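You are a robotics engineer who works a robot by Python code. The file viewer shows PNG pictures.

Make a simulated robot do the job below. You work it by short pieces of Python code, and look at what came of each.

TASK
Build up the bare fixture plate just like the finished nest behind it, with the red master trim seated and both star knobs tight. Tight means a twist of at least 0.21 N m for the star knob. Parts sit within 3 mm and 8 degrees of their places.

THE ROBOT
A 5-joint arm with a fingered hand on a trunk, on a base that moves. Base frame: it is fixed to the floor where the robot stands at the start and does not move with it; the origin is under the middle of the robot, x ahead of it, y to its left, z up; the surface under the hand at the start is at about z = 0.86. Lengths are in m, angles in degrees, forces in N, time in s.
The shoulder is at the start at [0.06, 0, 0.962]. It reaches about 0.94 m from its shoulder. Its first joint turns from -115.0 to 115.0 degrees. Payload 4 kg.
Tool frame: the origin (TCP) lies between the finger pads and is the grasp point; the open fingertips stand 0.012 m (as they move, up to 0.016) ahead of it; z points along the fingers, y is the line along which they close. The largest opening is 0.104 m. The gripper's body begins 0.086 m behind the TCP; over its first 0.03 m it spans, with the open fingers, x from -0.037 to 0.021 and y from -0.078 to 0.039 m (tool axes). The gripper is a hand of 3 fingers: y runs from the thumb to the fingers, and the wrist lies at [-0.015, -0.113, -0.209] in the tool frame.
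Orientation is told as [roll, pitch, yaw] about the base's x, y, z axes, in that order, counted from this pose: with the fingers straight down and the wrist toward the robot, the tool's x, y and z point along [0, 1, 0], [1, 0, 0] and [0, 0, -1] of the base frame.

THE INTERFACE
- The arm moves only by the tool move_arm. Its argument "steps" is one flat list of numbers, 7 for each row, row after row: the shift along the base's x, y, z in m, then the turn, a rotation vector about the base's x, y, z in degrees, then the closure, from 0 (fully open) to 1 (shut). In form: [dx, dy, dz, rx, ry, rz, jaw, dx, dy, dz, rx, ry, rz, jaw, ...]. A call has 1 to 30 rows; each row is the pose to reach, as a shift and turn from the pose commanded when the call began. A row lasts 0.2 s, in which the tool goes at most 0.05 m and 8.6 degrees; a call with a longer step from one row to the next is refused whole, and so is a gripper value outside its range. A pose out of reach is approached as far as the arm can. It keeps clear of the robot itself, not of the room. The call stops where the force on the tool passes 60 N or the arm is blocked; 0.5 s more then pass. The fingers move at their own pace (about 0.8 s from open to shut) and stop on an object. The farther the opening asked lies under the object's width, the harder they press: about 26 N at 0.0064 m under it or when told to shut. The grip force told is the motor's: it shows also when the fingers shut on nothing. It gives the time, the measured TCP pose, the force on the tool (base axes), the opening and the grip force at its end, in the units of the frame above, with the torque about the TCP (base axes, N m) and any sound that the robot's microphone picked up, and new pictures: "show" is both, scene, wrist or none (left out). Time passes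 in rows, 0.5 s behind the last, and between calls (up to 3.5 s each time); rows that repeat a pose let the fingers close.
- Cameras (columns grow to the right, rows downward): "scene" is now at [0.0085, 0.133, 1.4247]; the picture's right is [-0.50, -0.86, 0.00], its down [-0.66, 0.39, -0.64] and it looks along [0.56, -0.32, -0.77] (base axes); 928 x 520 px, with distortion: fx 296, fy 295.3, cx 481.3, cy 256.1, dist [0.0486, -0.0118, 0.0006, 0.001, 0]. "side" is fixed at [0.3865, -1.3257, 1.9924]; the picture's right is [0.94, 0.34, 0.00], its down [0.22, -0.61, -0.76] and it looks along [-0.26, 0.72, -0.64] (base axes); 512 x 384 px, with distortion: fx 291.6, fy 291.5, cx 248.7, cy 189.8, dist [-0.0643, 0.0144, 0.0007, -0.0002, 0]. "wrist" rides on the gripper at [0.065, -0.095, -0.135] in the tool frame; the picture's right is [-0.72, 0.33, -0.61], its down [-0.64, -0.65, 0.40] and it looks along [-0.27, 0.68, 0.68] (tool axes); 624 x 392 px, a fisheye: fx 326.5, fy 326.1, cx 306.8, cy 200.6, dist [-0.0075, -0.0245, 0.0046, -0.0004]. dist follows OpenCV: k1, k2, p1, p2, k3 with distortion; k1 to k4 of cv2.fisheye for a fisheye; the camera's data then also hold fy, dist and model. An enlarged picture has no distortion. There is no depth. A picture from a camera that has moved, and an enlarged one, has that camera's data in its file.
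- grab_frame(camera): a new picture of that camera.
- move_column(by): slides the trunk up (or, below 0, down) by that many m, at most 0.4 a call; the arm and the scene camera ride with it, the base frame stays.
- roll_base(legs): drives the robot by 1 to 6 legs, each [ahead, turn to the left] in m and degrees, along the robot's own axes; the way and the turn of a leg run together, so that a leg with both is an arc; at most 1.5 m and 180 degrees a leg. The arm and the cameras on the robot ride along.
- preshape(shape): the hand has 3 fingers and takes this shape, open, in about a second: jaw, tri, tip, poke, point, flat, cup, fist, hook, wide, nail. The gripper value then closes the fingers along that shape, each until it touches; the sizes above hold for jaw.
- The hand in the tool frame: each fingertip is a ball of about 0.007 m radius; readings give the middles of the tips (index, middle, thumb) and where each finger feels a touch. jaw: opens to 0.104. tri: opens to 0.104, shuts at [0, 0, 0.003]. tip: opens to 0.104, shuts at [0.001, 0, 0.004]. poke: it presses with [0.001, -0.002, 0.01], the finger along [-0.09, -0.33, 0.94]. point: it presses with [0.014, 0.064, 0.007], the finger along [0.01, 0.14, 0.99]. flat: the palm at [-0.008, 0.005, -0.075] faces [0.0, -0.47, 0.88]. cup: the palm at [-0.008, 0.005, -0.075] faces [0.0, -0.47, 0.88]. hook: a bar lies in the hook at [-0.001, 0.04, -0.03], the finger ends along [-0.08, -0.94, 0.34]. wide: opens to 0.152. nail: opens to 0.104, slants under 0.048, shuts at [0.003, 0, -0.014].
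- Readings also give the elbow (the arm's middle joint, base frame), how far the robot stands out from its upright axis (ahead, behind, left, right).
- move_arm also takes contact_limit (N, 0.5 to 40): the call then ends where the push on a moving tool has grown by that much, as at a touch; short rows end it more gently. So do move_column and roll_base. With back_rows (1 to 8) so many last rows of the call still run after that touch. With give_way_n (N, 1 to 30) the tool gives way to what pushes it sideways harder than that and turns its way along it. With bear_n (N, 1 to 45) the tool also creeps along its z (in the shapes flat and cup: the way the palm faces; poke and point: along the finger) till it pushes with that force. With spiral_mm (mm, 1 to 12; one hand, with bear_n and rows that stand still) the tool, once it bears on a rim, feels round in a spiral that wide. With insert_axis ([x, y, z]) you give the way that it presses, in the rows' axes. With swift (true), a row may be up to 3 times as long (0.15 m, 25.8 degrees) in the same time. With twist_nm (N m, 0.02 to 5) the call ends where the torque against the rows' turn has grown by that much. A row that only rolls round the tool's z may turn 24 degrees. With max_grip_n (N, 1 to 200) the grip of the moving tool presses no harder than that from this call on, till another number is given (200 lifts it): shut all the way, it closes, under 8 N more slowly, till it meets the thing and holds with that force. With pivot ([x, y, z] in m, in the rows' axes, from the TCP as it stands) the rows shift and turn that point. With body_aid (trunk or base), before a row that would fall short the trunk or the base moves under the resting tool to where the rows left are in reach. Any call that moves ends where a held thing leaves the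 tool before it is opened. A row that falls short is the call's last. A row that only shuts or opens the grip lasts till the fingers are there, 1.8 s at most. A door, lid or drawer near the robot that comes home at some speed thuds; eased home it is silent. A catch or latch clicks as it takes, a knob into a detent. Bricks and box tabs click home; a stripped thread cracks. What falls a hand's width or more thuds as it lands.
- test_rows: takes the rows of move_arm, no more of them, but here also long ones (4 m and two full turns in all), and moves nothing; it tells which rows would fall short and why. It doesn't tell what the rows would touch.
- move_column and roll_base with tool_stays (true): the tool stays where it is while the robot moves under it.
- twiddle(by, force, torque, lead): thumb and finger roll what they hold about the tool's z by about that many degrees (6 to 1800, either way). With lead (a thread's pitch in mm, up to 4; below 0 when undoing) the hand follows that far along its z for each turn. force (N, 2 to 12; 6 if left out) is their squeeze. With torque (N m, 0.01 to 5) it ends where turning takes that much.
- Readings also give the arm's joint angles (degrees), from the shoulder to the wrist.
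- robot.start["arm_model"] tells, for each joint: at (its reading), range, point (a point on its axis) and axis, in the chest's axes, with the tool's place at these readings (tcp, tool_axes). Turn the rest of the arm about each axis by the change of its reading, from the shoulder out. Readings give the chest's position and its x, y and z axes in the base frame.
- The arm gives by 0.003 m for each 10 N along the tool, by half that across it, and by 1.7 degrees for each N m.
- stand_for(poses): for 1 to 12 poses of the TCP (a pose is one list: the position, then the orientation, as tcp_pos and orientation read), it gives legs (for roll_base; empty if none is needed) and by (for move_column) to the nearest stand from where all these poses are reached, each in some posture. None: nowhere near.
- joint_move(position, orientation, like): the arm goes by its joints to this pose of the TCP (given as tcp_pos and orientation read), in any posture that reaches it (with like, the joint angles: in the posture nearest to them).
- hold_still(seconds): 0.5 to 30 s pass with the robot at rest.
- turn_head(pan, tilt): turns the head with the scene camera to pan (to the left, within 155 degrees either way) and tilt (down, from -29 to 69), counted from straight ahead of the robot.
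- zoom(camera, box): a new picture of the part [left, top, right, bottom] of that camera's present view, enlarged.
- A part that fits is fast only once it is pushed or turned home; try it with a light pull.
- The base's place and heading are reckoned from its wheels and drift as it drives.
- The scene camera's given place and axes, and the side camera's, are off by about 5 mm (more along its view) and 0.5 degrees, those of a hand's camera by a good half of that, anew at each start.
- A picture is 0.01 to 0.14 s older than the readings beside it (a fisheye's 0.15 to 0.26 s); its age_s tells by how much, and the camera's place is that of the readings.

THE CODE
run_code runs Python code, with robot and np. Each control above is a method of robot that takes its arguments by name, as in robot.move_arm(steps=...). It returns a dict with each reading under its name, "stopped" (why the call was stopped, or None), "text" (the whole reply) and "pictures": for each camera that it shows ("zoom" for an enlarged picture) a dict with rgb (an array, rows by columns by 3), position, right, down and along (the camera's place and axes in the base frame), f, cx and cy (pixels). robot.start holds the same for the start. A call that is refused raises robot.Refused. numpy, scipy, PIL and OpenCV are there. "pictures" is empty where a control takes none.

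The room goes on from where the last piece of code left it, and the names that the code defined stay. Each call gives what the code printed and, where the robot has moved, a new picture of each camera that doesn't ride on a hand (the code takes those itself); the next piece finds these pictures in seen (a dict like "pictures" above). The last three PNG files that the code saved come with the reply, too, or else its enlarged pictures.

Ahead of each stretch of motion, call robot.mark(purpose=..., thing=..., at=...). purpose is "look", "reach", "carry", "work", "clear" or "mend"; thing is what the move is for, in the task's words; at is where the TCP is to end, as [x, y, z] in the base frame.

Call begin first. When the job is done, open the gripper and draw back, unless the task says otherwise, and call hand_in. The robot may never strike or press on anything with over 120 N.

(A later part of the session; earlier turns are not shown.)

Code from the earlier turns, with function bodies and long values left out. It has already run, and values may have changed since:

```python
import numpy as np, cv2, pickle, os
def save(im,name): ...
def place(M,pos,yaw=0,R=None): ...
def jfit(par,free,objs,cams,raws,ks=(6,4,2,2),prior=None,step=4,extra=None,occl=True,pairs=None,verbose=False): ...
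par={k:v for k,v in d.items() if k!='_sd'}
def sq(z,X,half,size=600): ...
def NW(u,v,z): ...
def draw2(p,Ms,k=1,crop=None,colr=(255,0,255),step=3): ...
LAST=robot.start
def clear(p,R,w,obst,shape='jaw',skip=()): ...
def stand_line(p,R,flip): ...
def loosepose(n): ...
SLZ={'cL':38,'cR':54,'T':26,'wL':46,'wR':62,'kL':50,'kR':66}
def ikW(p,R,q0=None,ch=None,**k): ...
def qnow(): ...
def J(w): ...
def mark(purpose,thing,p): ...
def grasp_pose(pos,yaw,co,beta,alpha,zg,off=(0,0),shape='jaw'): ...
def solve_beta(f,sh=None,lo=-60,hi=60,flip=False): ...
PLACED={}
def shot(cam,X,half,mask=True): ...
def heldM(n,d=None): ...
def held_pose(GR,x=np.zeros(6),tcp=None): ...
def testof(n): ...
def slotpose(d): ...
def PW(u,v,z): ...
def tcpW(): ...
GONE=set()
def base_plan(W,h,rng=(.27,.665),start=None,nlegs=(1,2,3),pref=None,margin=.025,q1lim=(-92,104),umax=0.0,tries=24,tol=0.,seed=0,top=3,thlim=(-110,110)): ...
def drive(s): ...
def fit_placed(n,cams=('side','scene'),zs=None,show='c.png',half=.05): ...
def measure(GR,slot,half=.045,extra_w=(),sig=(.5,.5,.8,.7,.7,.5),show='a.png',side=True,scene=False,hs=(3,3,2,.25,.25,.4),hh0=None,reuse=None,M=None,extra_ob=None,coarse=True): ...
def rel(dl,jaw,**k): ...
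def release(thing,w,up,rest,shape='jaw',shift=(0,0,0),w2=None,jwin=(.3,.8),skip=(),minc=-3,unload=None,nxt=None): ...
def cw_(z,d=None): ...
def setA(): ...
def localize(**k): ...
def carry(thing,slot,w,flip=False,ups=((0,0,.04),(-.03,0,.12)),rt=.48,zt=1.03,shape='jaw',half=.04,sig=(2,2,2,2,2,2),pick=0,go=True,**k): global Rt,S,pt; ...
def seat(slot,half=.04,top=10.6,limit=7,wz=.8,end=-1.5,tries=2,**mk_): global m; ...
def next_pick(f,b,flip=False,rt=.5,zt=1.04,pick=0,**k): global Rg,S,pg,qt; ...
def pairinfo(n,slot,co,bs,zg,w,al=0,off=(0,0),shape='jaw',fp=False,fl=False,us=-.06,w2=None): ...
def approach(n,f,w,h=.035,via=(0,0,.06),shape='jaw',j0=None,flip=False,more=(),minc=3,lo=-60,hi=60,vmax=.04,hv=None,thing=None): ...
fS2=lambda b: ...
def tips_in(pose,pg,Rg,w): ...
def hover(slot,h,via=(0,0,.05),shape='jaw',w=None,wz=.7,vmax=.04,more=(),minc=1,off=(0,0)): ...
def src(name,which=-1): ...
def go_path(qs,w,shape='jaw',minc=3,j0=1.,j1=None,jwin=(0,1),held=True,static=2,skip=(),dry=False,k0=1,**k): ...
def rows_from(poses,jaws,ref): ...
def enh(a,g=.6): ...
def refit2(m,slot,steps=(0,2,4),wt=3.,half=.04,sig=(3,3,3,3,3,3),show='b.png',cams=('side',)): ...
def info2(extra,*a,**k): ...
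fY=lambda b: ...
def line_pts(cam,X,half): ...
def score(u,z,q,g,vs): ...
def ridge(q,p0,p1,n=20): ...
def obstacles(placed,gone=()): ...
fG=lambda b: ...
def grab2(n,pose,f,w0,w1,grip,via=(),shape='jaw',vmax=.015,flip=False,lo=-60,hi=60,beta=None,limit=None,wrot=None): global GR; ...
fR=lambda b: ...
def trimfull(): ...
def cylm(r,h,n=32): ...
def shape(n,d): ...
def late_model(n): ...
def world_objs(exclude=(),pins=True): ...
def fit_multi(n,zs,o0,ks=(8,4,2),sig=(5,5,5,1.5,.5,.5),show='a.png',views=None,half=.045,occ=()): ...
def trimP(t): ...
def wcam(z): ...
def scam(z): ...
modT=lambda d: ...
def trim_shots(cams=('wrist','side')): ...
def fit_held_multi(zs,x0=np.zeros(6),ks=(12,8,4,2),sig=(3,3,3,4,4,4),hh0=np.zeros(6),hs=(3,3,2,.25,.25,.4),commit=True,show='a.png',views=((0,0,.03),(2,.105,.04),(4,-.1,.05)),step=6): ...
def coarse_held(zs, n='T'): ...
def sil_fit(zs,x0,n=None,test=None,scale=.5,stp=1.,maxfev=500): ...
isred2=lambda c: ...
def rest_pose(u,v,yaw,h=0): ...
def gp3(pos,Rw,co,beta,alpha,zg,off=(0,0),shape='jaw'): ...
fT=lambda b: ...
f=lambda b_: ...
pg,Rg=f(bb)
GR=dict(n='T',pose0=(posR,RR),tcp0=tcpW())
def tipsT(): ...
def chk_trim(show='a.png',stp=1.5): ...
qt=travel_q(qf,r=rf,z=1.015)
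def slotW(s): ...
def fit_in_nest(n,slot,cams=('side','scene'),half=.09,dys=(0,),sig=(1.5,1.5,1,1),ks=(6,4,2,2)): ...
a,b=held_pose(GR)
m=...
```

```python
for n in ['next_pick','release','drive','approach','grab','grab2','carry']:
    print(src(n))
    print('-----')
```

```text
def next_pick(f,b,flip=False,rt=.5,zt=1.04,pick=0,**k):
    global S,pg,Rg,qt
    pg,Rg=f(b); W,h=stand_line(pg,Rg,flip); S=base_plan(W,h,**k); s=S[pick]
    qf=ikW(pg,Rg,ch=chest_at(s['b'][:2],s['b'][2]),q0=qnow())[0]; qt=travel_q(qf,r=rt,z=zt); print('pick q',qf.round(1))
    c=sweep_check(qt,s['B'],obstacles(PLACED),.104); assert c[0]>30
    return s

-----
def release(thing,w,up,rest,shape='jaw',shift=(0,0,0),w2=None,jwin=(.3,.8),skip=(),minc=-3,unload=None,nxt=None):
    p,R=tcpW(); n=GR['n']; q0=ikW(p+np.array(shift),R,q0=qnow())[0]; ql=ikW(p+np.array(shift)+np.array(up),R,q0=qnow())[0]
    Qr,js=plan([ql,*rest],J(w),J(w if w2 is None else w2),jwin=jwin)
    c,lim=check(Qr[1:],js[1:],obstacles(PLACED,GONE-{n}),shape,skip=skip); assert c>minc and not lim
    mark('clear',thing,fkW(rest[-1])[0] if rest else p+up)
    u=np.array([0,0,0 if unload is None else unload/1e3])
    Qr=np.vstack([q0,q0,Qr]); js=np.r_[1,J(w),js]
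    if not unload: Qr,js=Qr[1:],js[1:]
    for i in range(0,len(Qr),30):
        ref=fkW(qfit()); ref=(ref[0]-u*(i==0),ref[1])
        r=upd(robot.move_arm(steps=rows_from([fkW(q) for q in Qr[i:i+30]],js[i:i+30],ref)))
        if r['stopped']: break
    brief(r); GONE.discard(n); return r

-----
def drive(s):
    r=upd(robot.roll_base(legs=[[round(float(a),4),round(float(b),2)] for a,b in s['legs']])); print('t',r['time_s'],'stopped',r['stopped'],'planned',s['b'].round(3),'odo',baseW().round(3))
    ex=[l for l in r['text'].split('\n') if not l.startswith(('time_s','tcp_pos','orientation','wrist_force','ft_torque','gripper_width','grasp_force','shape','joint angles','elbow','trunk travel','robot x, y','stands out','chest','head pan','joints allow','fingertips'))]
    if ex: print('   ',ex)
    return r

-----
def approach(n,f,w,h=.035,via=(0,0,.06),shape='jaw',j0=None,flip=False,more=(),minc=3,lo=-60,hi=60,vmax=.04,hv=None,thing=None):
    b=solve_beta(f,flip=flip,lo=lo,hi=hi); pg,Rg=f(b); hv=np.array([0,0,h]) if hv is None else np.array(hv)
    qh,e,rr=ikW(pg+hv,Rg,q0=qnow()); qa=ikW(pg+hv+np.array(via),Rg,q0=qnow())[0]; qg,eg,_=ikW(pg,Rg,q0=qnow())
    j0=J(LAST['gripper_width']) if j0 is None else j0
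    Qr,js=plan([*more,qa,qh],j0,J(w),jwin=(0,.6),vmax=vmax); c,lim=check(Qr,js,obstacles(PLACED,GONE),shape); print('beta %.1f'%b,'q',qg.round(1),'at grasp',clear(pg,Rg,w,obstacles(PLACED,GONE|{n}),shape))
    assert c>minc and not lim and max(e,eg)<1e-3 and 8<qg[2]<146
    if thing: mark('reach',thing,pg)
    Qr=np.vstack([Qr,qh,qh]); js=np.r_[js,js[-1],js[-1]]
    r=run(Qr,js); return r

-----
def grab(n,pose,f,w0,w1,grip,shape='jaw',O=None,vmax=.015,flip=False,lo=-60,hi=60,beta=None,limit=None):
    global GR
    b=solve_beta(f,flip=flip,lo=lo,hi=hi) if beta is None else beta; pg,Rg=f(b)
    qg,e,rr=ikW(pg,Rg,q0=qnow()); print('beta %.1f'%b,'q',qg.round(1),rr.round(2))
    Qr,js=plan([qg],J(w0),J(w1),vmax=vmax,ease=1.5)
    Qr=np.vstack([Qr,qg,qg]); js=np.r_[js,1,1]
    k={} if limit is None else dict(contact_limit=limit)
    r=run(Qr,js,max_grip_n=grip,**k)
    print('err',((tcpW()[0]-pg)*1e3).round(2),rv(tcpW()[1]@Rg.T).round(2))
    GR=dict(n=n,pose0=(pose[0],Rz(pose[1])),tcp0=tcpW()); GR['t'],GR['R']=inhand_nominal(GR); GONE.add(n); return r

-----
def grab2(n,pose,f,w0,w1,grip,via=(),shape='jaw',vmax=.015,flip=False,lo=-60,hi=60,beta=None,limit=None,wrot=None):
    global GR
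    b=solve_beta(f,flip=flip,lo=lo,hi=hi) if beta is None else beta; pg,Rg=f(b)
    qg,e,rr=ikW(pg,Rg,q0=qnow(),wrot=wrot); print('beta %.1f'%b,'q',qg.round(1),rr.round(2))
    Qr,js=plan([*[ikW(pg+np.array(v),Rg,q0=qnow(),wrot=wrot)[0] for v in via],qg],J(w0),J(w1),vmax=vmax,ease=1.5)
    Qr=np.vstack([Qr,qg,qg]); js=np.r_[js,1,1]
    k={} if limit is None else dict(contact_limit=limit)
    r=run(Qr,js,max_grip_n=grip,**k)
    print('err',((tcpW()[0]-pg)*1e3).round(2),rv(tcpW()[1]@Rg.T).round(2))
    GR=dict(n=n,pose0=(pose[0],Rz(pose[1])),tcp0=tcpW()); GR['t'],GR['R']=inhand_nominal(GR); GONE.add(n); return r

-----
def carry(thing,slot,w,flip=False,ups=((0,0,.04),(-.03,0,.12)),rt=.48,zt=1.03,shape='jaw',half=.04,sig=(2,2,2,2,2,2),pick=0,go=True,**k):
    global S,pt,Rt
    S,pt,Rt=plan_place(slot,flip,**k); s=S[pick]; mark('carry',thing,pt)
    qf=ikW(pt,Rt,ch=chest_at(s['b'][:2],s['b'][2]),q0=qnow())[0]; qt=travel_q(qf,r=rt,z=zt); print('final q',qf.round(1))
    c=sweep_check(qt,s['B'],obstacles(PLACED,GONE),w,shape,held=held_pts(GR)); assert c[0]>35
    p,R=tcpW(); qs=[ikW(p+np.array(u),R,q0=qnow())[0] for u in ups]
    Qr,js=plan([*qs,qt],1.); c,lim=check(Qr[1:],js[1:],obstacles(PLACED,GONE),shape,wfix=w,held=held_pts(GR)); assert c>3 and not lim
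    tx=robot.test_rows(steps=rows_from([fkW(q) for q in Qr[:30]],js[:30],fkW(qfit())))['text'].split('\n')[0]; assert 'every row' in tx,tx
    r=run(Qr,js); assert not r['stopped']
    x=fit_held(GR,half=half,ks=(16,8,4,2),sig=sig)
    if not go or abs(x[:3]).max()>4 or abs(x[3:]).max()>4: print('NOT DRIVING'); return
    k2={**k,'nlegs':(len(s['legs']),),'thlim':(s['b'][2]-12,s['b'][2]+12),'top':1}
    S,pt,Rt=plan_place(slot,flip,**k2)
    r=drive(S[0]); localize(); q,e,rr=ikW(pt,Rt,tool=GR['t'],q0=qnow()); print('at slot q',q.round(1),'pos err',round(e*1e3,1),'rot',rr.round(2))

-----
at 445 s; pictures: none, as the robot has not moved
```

```python
for n in ['hover','measure','lower','fit_loose','fit_placed','refit2','plan_place','seat_q','fit_held','fit_held_multi','strapm','late_model','grasp_pose','rel','go_path']:
    print(src(n))
    print('-----')
```

```text
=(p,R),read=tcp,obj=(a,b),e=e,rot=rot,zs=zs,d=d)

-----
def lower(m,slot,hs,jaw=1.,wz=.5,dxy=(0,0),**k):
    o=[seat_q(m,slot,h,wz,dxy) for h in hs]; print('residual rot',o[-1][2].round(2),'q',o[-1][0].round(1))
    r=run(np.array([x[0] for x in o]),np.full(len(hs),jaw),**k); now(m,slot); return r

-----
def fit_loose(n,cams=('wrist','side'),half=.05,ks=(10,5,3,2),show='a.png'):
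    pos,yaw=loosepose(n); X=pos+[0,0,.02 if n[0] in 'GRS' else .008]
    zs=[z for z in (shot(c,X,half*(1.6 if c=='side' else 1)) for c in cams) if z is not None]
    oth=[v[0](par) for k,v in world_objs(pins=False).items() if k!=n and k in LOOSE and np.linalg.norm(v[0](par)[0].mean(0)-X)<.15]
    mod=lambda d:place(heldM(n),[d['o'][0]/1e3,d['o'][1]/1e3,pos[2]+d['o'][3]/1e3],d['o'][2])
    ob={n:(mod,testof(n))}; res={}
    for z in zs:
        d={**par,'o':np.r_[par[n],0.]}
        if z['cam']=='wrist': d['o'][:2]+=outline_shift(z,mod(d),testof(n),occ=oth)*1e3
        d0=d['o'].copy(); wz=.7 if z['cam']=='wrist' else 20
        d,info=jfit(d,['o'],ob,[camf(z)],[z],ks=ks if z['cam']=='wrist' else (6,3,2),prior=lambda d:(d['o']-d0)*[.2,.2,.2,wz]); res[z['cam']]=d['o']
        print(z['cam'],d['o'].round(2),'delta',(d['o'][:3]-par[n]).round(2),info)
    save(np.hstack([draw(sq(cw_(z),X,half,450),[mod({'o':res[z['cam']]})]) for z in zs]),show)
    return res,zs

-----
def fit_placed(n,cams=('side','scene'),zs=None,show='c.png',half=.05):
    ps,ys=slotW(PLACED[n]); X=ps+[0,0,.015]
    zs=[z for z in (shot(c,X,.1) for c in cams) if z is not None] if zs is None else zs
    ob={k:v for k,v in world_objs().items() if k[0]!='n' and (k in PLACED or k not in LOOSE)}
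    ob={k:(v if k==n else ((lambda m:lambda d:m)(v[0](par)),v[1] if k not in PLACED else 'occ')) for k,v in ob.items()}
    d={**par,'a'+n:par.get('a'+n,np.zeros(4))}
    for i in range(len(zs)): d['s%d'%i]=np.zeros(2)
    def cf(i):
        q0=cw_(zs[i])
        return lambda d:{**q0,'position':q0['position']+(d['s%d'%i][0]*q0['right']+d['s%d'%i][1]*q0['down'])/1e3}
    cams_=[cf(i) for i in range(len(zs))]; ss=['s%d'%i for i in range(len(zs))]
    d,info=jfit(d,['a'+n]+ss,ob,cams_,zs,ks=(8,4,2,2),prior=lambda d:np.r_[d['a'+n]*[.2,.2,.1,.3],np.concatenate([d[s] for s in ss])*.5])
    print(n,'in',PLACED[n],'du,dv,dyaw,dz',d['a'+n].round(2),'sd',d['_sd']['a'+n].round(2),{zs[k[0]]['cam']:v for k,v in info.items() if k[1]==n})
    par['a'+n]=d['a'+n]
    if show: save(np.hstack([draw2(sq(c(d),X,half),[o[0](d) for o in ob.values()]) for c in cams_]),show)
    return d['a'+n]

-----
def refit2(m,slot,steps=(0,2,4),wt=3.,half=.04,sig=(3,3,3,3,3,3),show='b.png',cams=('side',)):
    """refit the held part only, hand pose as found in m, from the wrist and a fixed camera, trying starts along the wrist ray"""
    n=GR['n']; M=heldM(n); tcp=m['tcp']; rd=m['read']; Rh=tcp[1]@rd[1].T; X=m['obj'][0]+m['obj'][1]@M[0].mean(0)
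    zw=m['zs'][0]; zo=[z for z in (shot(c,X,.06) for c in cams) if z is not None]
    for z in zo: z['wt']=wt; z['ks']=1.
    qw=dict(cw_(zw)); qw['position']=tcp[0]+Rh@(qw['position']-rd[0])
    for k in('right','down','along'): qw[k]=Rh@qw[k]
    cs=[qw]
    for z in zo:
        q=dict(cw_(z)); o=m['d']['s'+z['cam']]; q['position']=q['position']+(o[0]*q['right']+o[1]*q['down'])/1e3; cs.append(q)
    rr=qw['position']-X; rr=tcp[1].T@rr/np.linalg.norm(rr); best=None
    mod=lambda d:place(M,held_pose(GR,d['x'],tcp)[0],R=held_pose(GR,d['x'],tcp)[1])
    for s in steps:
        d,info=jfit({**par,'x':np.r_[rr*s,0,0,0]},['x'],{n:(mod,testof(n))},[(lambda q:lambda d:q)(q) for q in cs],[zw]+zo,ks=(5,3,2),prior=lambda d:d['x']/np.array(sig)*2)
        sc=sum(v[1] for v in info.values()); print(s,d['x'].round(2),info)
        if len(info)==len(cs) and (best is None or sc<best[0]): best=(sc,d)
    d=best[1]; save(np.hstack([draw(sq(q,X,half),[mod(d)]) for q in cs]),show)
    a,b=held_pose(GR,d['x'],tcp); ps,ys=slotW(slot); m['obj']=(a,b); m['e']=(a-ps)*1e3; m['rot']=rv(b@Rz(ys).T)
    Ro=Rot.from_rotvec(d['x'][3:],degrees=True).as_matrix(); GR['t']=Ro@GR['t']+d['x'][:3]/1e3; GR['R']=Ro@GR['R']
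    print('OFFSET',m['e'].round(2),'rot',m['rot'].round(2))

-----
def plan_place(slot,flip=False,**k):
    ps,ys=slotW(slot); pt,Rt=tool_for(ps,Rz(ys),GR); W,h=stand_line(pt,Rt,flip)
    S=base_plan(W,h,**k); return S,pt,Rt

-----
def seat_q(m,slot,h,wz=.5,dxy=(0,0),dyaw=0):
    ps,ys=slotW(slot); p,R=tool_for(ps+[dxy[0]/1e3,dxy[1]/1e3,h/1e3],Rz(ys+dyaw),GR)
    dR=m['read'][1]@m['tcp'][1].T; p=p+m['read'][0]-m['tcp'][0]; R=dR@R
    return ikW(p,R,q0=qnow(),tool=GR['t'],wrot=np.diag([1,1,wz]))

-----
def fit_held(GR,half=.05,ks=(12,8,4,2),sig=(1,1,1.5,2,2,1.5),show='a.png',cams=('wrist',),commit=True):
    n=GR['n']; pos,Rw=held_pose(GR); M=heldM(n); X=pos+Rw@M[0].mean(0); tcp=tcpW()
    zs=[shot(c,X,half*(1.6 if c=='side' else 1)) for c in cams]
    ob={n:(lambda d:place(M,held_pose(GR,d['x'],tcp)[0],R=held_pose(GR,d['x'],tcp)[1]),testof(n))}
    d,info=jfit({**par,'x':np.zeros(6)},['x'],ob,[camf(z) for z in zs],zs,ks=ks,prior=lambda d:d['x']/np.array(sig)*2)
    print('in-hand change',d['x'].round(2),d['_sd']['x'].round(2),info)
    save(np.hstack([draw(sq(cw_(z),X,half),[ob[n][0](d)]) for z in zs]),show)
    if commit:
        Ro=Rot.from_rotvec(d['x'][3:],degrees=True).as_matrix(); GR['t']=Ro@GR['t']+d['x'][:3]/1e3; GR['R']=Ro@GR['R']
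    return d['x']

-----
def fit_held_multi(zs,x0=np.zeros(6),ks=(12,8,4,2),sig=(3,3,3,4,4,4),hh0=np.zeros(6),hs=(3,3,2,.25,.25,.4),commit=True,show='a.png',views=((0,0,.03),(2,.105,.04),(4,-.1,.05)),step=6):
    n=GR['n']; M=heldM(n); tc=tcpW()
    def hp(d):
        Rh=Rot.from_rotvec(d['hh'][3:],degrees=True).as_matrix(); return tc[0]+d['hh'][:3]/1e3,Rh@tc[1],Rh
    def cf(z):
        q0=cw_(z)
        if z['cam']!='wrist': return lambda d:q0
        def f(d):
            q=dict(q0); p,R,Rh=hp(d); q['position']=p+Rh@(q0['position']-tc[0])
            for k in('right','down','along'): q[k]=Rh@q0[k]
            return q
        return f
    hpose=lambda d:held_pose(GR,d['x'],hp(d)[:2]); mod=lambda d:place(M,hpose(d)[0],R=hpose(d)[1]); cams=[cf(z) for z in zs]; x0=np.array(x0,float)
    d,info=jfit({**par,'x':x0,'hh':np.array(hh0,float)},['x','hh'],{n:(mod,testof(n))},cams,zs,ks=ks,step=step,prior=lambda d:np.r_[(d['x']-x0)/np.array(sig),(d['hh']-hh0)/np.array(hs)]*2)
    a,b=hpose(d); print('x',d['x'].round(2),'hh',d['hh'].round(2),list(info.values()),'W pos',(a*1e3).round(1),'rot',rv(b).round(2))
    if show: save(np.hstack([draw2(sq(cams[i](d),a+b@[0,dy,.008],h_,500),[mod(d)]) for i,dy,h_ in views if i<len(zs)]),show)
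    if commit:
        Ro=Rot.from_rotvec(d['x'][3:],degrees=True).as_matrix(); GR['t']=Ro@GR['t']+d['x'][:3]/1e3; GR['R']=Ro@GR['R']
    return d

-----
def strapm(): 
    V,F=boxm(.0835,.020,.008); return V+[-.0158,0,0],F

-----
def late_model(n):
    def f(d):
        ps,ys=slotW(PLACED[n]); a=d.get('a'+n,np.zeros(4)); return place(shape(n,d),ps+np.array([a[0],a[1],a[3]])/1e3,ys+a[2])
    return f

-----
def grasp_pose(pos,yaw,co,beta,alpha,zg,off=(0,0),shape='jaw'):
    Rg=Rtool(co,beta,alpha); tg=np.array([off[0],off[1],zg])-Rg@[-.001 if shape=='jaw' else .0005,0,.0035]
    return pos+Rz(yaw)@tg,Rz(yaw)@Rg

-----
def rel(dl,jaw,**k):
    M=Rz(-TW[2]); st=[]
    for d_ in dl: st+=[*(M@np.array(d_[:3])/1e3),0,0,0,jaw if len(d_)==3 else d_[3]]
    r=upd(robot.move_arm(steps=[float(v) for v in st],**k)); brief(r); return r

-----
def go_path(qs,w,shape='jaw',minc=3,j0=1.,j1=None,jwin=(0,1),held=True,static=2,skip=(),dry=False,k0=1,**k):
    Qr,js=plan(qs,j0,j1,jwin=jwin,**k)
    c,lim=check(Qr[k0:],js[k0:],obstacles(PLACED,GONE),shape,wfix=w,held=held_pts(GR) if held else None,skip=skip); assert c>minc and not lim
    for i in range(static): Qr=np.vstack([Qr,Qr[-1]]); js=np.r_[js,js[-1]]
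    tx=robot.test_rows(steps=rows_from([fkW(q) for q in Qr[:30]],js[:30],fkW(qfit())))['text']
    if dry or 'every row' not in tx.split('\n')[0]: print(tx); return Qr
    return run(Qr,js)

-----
at 445 s; pictures: none, as the robot has not moved
```

```python
for n in ['hover','measure','world_objs','obstacles','testof','heldM','shape','shot','jfit','stand_line','base_plan']:
    print(src(n))
    print('-----')
```

```text
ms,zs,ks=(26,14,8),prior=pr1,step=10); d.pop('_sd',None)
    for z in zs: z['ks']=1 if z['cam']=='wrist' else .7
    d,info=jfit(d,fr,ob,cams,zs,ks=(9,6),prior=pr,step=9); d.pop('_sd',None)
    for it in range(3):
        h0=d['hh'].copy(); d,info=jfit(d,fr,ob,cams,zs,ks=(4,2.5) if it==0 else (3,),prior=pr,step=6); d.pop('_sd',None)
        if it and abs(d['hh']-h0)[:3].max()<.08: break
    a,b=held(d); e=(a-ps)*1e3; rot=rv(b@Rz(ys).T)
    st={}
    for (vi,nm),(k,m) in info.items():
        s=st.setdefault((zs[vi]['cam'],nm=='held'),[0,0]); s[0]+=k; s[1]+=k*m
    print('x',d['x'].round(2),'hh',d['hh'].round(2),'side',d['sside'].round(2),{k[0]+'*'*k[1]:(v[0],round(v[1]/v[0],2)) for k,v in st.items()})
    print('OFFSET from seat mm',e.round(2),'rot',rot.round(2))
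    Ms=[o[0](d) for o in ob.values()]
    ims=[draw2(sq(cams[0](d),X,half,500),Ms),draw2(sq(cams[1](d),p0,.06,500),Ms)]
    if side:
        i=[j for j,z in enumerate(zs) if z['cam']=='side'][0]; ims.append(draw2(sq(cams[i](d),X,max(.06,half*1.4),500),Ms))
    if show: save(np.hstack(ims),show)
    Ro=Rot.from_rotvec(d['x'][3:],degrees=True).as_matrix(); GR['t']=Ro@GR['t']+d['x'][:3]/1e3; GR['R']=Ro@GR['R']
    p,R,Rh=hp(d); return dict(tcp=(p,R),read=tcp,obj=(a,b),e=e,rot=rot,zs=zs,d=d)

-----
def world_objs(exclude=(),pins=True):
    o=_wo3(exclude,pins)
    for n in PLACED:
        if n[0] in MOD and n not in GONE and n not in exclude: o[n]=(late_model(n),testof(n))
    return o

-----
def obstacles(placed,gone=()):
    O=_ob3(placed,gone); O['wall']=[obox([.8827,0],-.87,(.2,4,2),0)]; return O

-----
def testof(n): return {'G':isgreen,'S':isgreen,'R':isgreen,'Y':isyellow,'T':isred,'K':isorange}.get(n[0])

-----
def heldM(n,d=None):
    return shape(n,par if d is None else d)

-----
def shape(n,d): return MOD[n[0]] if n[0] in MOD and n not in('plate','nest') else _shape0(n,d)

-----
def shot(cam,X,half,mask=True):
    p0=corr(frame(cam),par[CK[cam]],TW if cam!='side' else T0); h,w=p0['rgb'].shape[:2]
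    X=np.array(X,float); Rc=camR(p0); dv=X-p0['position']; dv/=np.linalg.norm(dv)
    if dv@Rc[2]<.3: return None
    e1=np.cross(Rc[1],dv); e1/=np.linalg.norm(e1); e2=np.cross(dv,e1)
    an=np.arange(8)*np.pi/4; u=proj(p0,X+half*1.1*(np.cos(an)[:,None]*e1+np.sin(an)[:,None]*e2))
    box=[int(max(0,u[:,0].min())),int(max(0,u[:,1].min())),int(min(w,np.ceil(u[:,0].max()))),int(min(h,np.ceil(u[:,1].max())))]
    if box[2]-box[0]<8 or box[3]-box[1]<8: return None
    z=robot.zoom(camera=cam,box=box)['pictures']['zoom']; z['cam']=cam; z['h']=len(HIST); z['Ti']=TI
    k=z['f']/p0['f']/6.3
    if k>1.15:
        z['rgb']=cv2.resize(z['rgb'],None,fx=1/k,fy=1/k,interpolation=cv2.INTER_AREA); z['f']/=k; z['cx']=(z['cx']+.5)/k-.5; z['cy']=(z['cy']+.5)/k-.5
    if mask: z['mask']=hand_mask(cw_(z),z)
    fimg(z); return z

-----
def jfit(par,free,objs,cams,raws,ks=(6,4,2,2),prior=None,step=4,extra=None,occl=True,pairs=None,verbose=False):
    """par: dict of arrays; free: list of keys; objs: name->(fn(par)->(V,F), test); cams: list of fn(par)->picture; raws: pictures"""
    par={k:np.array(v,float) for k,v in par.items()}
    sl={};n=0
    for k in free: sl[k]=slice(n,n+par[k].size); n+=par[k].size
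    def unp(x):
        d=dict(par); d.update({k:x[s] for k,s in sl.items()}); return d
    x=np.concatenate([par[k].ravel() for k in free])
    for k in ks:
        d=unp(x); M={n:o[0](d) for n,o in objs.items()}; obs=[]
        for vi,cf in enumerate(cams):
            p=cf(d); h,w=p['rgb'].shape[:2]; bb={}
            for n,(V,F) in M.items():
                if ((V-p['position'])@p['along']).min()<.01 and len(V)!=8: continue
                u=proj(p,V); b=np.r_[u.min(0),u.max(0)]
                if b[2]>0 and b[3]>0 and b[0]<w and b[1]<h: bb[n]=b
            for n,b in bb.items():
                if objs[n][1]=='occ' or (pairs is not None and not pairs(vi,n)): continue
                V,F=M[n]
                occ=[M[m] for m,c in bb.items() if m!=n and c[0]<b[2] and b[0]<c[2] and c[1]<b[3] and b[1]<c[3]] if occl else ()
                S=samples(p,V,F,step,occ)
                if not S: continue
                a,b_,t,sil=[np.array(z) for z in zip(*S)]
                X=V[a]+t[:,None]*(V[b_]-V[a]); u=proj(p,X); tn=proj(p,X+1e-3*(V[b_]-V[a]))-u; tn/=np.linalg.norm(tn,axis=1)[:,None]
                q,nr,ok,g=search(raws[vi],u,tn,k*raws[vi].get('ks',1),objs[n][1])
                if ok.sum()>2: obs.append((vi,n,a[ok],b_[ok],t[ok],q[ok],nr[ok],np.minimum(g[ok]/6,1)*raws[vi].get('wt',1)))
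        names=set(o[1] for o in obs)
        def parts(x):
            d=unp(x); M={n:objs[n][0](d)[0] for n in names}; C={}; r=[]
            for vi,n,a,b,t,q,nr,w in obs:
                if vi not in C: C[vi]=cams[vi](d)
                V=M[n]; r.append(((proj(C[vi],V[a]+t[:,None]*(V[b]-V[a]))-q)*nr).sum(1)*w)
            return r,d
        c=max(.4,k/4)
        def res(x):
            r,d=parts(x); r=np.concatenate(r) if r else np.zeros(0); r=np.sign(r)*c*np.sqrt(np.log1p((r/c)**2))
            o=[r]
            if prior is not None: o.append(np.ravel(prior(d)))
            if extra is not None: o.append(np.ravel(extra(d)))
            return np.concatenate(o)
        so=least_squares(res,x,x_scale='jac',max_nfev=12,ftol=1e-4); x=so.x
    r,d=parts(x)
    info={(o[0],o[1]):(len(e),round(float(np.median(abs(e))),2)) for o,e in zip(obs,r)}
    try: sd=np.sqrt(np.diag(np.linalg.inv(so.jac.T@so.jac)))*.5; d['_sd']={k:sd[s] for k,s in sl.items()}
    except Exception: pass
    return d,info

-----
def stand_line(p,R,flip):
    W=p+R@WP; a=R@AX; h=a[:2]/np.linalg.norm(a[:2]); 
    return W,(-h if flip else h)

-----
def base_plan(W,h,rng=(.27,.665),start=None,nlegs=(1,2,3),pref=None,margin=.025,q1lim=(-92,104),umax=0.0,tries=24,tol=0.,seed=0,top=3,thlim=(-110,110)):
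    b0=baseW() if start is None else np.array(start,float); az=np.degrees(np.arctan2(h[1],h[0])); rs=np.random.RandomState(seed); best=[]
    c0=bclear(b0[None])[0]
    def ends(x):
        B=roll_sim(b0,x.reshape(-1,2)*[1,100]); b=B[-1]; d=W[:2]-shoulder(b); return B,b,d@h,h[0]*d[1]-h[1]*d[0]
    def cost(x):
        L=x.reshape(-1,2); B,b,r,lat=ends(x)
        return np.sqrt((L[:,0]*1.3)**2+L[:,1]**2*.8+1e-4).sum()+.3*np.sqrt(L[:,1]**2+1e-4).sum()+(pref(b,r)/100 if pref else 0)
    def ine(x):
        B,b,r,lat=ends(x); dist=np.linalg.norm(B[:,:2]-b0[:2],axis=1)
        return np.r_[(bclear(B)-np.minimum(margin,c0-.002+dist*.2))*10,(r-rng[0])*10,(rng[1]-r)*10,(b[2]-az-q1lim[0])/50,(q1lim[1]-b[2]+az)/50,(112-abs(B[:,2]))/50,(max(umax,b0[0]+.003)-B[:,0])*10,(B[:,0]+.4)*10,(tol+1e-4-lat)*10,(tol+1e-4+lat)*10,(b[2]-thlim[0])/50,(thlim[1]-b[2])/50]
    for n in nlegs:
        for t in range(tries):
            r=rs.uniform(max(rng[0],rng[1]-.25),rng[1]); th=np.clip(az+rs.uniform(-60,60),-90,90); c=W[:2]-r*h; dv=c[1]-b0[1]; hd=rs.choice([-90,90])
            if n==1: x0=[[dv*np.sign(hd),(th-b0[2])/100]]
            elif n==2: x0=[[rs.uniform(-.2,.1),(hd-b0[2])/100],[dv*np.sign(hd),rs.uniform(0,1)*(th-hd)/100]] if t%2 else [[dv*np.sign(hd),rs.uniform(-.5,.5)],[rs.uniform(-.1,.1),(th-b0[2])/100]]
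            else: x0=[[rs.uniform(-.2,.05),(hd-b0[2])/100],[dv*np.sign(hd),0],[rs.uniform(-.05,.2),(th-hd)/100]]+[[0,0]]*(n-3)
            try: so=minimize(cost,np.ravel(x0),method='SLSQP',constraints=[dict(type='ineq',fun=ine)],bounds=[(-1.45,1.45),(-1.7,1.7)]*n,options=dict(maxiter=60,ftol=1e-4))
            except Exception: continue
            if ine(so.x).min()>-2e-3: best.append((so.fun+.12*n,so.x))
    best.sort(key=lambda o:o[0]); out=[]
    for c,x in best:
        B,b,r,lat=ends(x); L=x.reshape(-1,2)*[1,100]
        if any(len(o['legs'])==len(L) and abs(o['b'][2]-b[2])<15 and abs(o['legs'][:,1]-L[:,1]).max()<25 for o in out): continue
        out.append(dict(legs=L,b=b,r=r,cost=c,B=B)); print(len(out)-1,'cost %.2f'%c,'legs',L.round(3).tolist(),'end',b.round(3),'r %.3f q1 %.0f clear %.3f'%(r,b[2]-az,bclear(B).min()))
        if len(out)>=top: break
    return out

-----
at 445 s; pictures: none, as the robot has not moved
```

```python
for n in ['hover','measure']:
    print(src(n))
    print('-----')
pc,yc=loosepose('C1'); print(pc,yc,loosepose('C2'))
zs=[shot(c,pc+[-.015,-.035,0],.09) for c in ('side','scene')]
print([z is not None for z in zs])
ims=[sq(cw_(z),pc+[-.015,-.035,0],.09,600) for z in zs if z is not None]
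save(np.hstack([draw2(i,[place(shape(n,par),*loosepose(n)) for n in ('C1','C2')]) for i in ims]),'a.png')
```

```text
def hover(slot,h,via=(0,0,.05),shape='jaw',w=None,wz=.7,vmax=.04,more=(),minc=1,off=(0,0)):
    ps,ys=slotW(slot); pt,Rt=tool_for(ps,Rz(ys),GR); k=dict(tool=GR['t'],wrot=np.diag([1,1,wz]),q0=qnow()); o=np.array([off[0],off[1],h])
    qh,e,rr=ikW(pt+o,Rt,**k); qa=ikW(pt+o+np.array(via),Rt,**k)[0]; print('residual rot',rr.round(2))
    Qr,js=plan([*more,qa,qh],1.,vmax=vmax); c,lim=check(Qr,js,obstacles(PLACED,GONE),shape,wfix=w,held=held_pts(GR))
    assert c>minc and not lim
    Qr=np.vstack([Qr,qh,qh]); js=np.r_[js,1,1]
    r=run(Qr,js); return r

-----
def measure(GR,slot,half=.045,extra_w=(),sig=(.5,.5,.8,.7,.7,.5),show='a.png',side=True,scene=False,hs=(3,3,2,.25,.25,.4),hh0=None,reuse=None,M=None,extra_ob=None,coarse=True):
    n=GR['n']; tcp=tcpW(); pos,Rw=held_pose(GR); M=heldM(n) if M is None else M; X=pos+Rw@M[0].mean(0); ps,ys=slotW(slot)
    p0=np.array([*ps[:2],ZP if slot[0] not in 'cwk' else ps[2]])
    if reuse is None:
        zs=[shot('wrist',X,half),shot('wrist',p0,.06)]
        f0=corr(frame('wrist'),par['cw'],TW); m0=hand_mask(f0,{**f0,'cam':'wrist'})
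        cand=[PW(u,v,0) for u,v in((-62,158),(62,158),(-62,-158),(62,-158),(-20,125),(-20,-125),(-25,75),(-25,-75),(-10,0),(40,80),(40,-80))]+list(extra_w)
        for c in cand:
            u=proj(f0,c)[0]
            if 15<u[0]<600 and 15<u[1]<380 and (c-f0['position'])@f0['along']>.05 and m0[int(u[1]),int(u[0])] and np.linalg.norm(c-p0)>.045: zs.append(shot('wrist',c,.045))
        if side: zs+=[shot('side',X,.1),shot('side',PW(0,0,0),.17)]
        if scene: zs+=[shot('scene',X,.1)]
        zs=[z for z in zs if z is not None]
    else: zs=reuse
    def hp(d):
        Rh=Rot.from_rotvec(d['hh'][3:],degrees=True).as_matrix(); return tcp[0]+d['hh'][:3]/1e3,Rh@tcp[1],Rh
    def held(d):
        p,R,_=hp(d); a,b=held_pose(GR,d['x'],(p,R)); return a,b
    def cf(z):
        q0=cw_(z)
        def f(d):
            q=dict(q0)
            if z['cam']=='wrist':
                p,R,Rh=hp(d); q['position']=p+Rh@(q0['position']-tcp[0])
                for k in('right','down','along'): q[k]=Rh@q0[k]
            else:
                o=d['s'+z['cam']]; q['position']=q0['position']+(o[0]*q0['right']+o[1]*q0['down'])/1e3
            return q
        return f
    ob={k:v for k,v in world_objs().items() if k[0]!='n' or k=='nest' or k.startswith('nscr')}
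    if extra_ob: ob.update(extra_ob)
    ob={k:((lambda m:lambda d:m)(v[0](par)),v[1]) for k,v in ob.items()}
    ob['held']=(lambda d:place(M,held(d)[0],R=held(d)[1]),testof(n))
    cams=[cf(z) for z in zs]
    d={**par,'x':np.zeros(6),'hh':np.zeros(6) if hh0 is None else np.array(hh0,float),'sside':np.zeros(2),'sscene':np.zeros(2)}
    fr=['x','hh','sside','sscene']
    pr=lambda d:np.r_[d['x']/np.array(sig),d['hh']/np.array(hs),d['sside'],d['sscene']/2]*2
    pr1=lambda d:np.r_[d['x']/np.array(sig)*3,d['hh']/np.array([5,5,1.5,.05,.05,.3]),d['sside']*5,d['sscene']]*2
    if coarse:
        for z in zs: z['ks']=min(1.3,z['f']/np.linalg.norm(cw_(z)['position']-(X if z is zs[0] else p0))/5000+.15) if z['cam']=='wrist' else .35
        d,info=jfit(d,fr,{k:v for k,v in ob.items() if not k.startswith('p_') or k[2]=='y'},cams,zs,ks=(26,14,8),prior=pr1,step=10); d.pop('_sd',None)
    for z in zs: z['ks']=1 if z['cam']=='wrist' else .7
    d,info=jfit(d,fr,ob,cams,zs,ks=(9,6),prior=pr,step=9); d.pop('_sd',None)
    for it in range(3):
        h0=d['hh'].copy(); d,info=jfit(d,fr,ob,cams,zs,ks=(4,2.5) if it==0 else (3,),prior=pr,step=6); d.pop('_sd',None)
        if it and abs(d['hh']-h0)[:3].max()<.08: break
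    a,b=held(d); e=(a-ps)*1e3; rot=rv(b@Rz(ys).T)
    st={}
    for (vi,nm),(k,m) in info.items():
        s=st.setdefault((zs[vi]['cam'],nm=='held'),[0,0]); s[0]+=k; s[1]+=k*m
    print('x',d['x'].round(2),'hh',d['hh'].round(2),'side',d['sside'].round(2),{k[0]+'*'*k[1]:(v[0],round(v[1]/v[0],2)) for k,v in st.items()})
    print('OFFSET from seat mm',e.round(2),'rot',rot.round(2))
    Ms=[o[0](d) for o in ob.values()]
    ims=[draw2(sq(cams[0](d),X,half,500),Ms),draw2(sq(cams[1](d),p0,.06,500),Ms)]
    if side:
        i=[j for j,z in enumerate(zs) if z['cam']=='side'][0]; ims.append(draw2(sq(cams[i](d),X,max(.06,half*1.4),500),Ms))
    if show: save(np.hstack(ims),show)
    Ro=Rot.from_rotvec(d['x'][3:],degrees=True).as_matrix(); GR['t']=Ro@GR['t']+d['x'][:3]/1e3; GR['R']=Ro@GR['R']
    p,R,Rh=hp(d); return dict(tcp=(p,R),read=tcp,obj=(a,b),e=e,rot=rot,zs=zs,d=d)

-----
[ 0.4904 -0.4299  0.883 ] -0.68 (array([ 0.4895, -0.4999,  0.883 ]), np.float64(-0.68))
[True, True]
at 445 s; pictures: a.png
```

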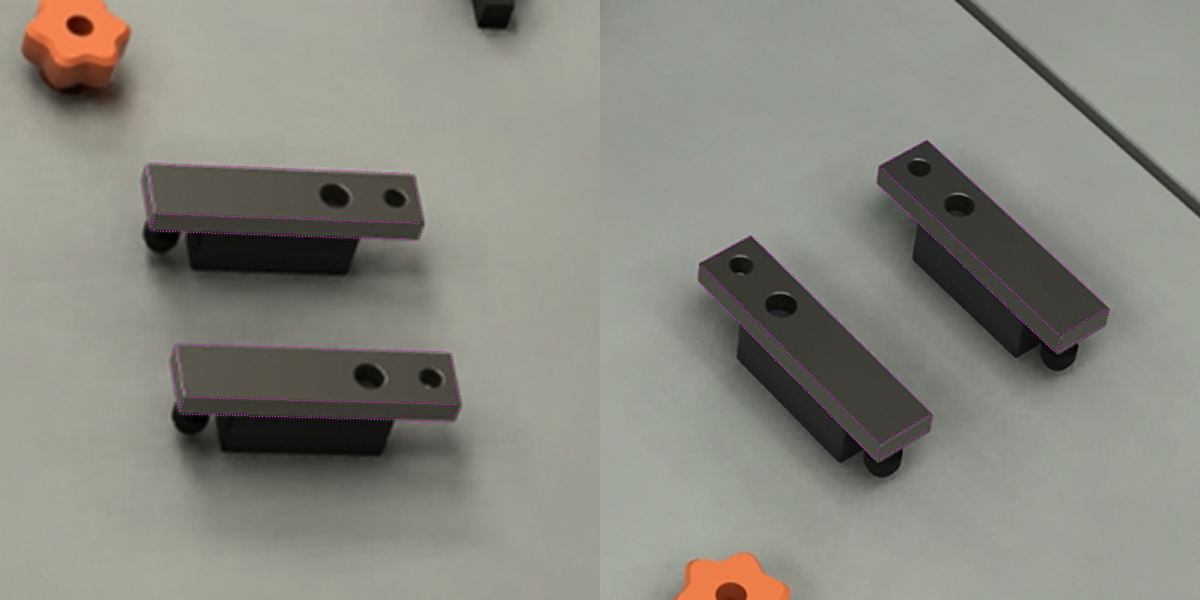

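```python
zs=[shot('side',NW(20,0,40),.2),shot('side',PW(20,0,40),.2),shot('scene',NW(20,0,40),.2),shot('scene',PW(20,0,40),.2)]
ims=[sq(cw_(z),X,.17,700)['rgb'] for z,X in zip(zs,[NW(20,0,40),PW(20,0,40)]*2) if z is not None]
save(np.vstack([np.hstack(ims[:2]),np.hstack(ims[2:])]),'a.png')
fC=lambda b:grasp_pose(*loosepose('C1'),0,b,1,.0048,off=(-.0158,0),shape='tip')
s=next_pick(fC,0,rng=(.42,.58),nlegs=(1,2),margin=.02,umax=0.,q1lim=(-85,100))
```

```text
0 cost 0.54 legs [[0.324, -0.831]] end [ -0.077  -0.38  -76.624] r 0.420 q1 -76 clear 0.065
1 cost 0.67 legs [[0.115, -0.616], [0.208, -0.322]] end [ -0.078  -0.38  -76.73 ] r 0.421 q1 -76 clear 0.066
2 cost 2.43 legs [[0.193, 120.963], [-0.459, 25.173]] end [-0.243 -0.493 70.344] r 0.580 q1 71 clear 0.070
pick q [-75.9  32.  118.2  -8.2  -0. ]
sweep clearance (np.float64(101.7), 'studR') tcp u 0.37..0.44 v -0.43..-0.13 z 1.040
at 445 s; pictures: a.png
```

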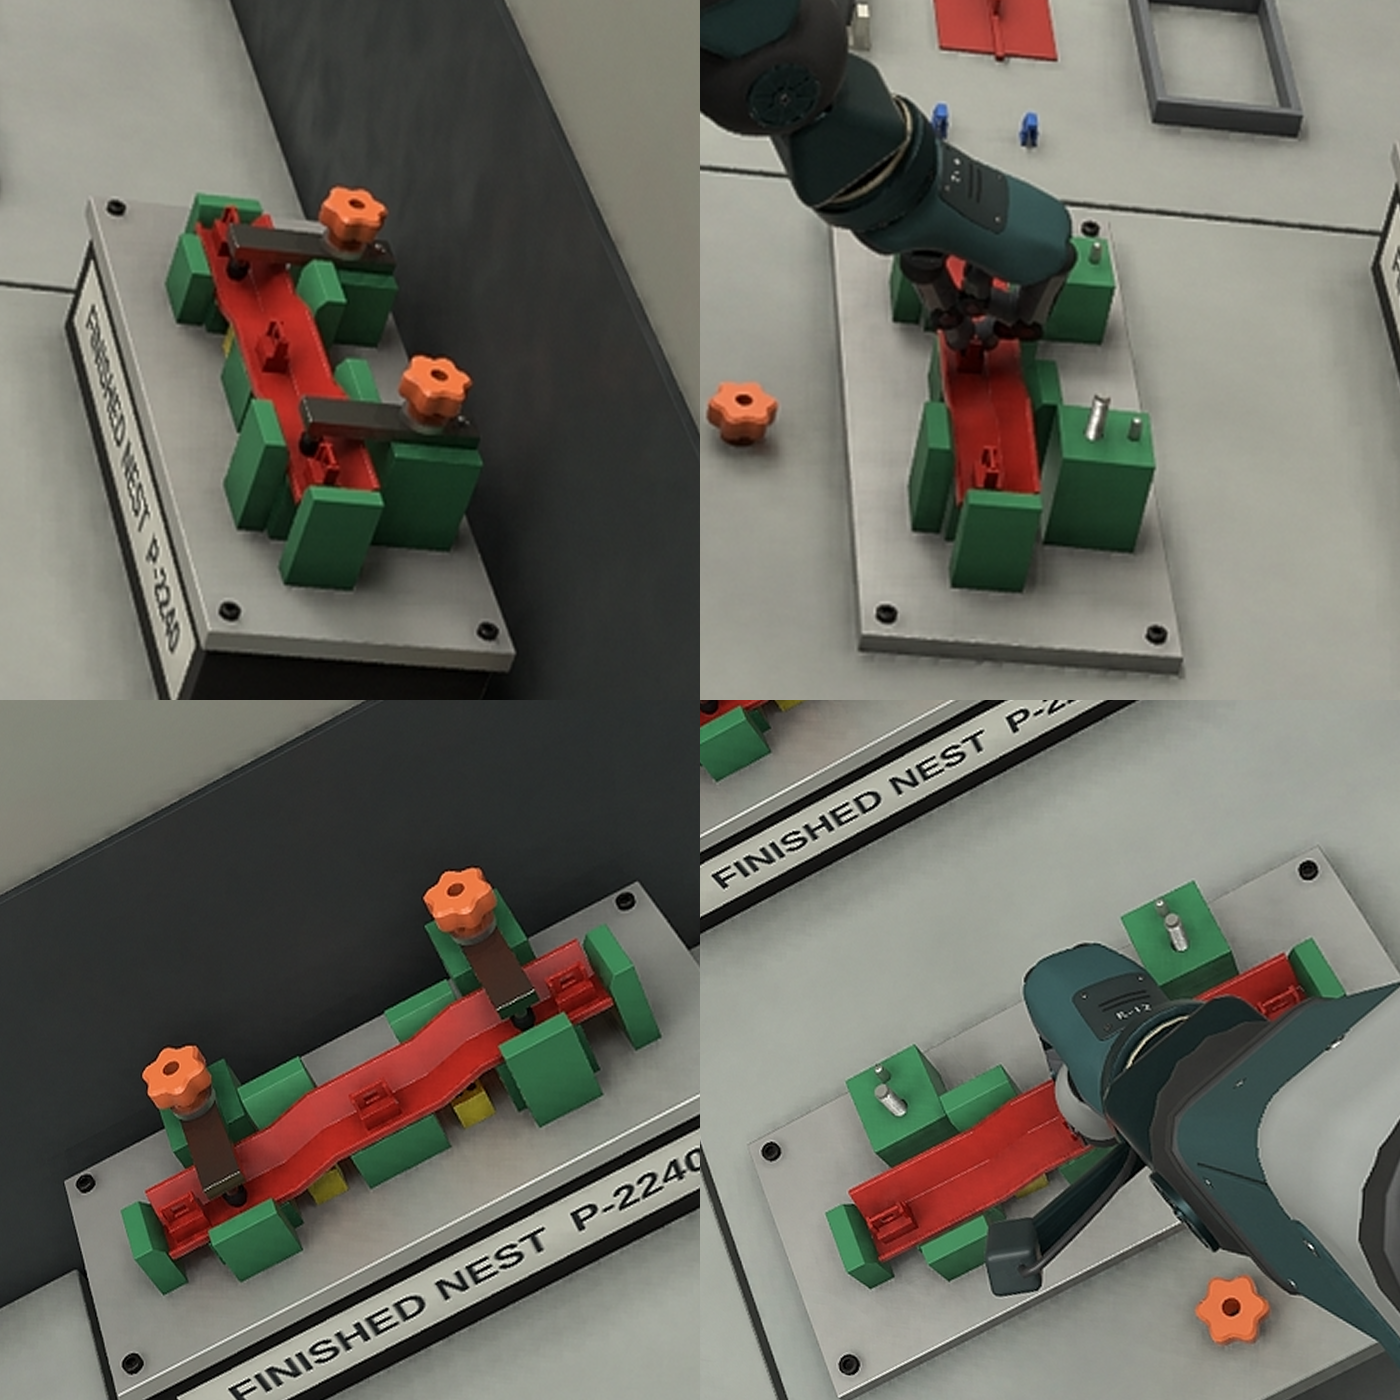

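```python
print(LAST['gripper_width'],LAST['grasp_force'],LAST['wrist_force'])
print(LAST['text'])
print(src('J'))
p,R=tcpW()
for w in (.008,.012,.014):
    print(w,J(w),clear(p,R,w,obstacles(PLACED,GONE),'tip'))
print([k for k in obstacles(PLACED,set())])
```

```text
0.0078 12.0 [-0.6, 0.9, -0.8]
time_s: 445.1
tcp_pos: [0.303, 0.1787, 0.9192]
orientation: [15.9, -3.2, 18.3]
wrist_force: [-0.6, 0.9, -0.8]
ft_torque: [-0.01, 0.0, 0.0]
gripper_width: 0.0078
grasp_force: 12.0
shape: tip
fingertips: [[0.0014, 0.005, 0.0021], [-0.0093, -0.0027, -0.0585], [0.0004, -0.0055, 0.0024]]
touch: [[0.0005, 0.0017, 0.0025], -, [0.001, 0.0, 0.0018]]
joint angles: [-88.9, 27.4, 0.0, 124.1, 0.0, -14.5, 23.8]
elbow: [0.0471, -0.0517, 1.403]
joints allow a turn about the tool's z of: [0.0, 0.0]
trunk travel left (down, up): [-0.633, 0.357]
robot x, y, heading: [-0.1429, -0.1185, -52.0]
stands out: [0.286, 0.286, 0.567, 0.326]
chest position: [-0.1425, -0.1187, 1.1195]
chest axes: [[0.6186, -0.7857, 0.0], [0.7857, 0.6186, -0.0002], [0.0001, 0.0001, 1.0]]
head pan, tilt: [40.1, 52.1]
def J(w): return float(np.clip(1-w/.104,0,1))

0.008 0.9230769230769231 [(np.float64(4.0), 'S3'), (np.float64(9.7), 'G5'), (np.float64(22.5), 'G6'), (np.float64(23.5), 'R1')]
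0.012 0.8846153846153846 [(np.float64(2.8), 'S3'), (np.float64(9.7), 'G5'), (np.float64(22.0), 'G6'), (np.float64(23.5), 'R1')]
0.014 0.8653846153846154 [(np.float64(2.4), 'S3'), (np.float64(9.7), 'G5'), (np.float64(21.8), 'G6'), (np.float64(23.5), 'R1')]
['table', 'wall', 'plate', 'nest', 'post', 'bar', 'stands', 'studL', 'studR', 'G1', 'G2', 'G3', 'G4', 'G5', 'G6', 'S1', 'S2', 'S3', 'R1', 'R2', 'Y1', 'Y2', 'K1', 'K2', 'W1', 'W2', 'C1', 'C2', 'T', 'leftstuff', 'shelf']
at 445 s; pictures: none, as the robot has not moved
```

```python
r=release('red master trim',.0125,(0,0,.055),[qt],shape='tip',w2=.104,jwin=(.5,1),skip=('T',))
print(r['text'])
fit_placed('T',half=.13)
```

```text
rows 7 min clearance (np.float64(26.6), 'G5', 0)  q end [-75.9   8.8 121.7  11.5  -0. ]
t 448.0 W [ 360.6 -107.8 1039.5] ori [-0.  -1.   0.4] F(W) [-0.2 -1.  -0.1] M [0.01, 0.02, 0.04] w 0.0986 g 0.1 q [-76.2   8.4 122.1  11.6   0. ] chest z 1.1195 stopped None
    fingertips: [[-0.0001, 0.0583, 0.0029], [-0.0094, -0.0039, -0.0473], [0.0006, -0.0594, 0.0017]]
time_s: 448.0
tcp_pos: [0.343, 0.0526, 1.0411]
orientation: [0.0, -0.9, 24.4]
wrist_force: [0.2, -1.0, -0.1]
ft_torque: [0.01, 0.02, 0.04]
gripper_width: 0.0986
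grasp_force: 0.1
shape: tip
fingertips: [[-0.0001, 0.0583, 0.0029], [-0.0094, -0.0039, -0.0473], [0.0006, -0.0594, 0.0017]]
joint angles: [-76.2, 8.4, 0.0, 122.1, 0.0, 11.6, 0.0]
elbow: [-0.025, -0.1292, 1.4532]
joints allow a turn about the tool's z of: [0.0, 0.0]
trunk travel left (down, up): [-0.633, 0.357]
robot x, y, heading: [-0.1429, -0.1185, -52.0]
stands out: [0.286, 0.286, 0.553, 0.326]
chest position: [-0.1423, -0.1187, 1.1195]
chest axes: [[0.6186, -0.7857, 0.0], [0.7857, 0.6186, -0.0003], [0.0002, 0.0001, 1.0]]
head pan, tilt: [40.1, 52.1]
T in T du,dv,dyaw,dz [ 0.19 -0.32 -0.65  1.5 ] sd [0.08 0.06 0.01 0.18] {'side': (225, 0.53), 'scene': (702, 0.23)}
at 448 s; pictures: scene, side, c.png
```

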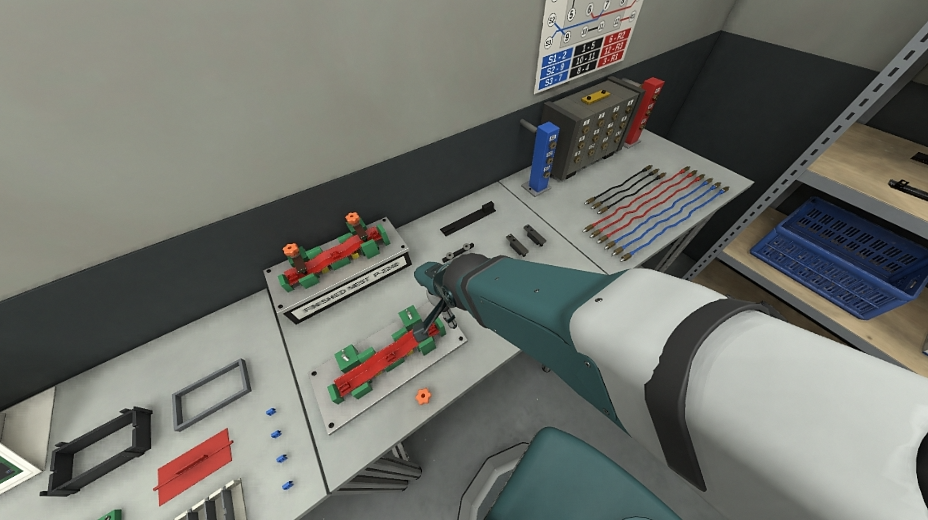

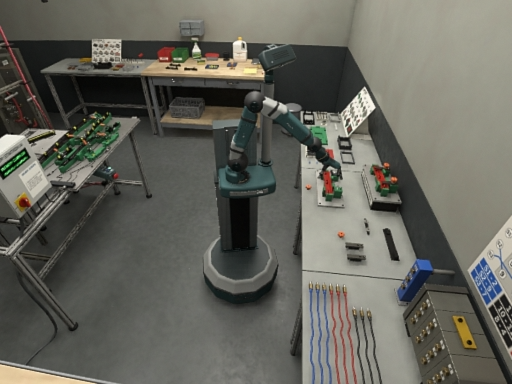

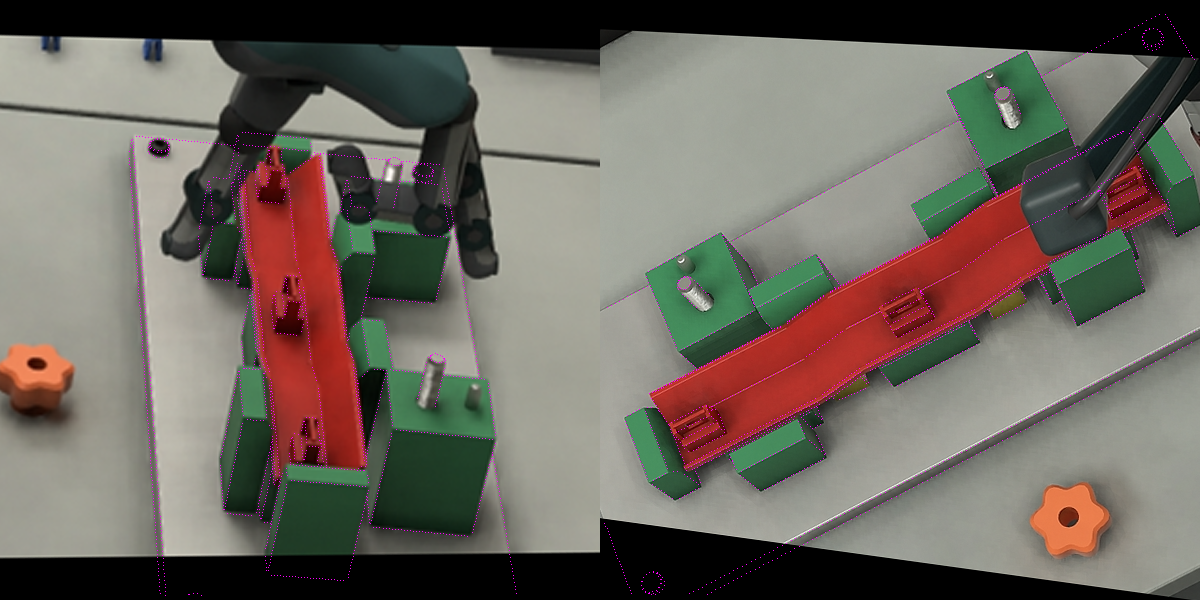

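```python
S=base_plan(*stand_line(pg,Rg,False),rng=(.44,.58),nlegs=(1,),margin=.02,umax=0.,q1lim=(-85,100)); s=S[0]
mark('reach','strap clamp',pg)
r=drive(s); localize()
b=solve_beta(fC); print(b, ikW(*fC(b),q0=qnow()))
```

```text
0 cost 0.56 legs [[0.319, -5.933]] end [ -0.091  -0.379 -81.725] r 0.440 q1 -81 clear 0.079
t 450.2 stopped None planned [ -0.091  -0.379 -81.725] odo [ -0.092  -0.378 -82.359]
base [ -0.09   -0.381 -81.982] odometry error [ 1.83 -3.06  0.38] chamfer 0.65 n 2934 med 0.4
-0.10319378413962664 (array([-81.697 ,  33.907 , 114.2528,  -6.1536,   0.1689]), np.float64(1.3049925007570167e-09), array([ 0.0018, -0.    ,  0.0013]))
at 450 s; pictures: scene, side, b.png
```

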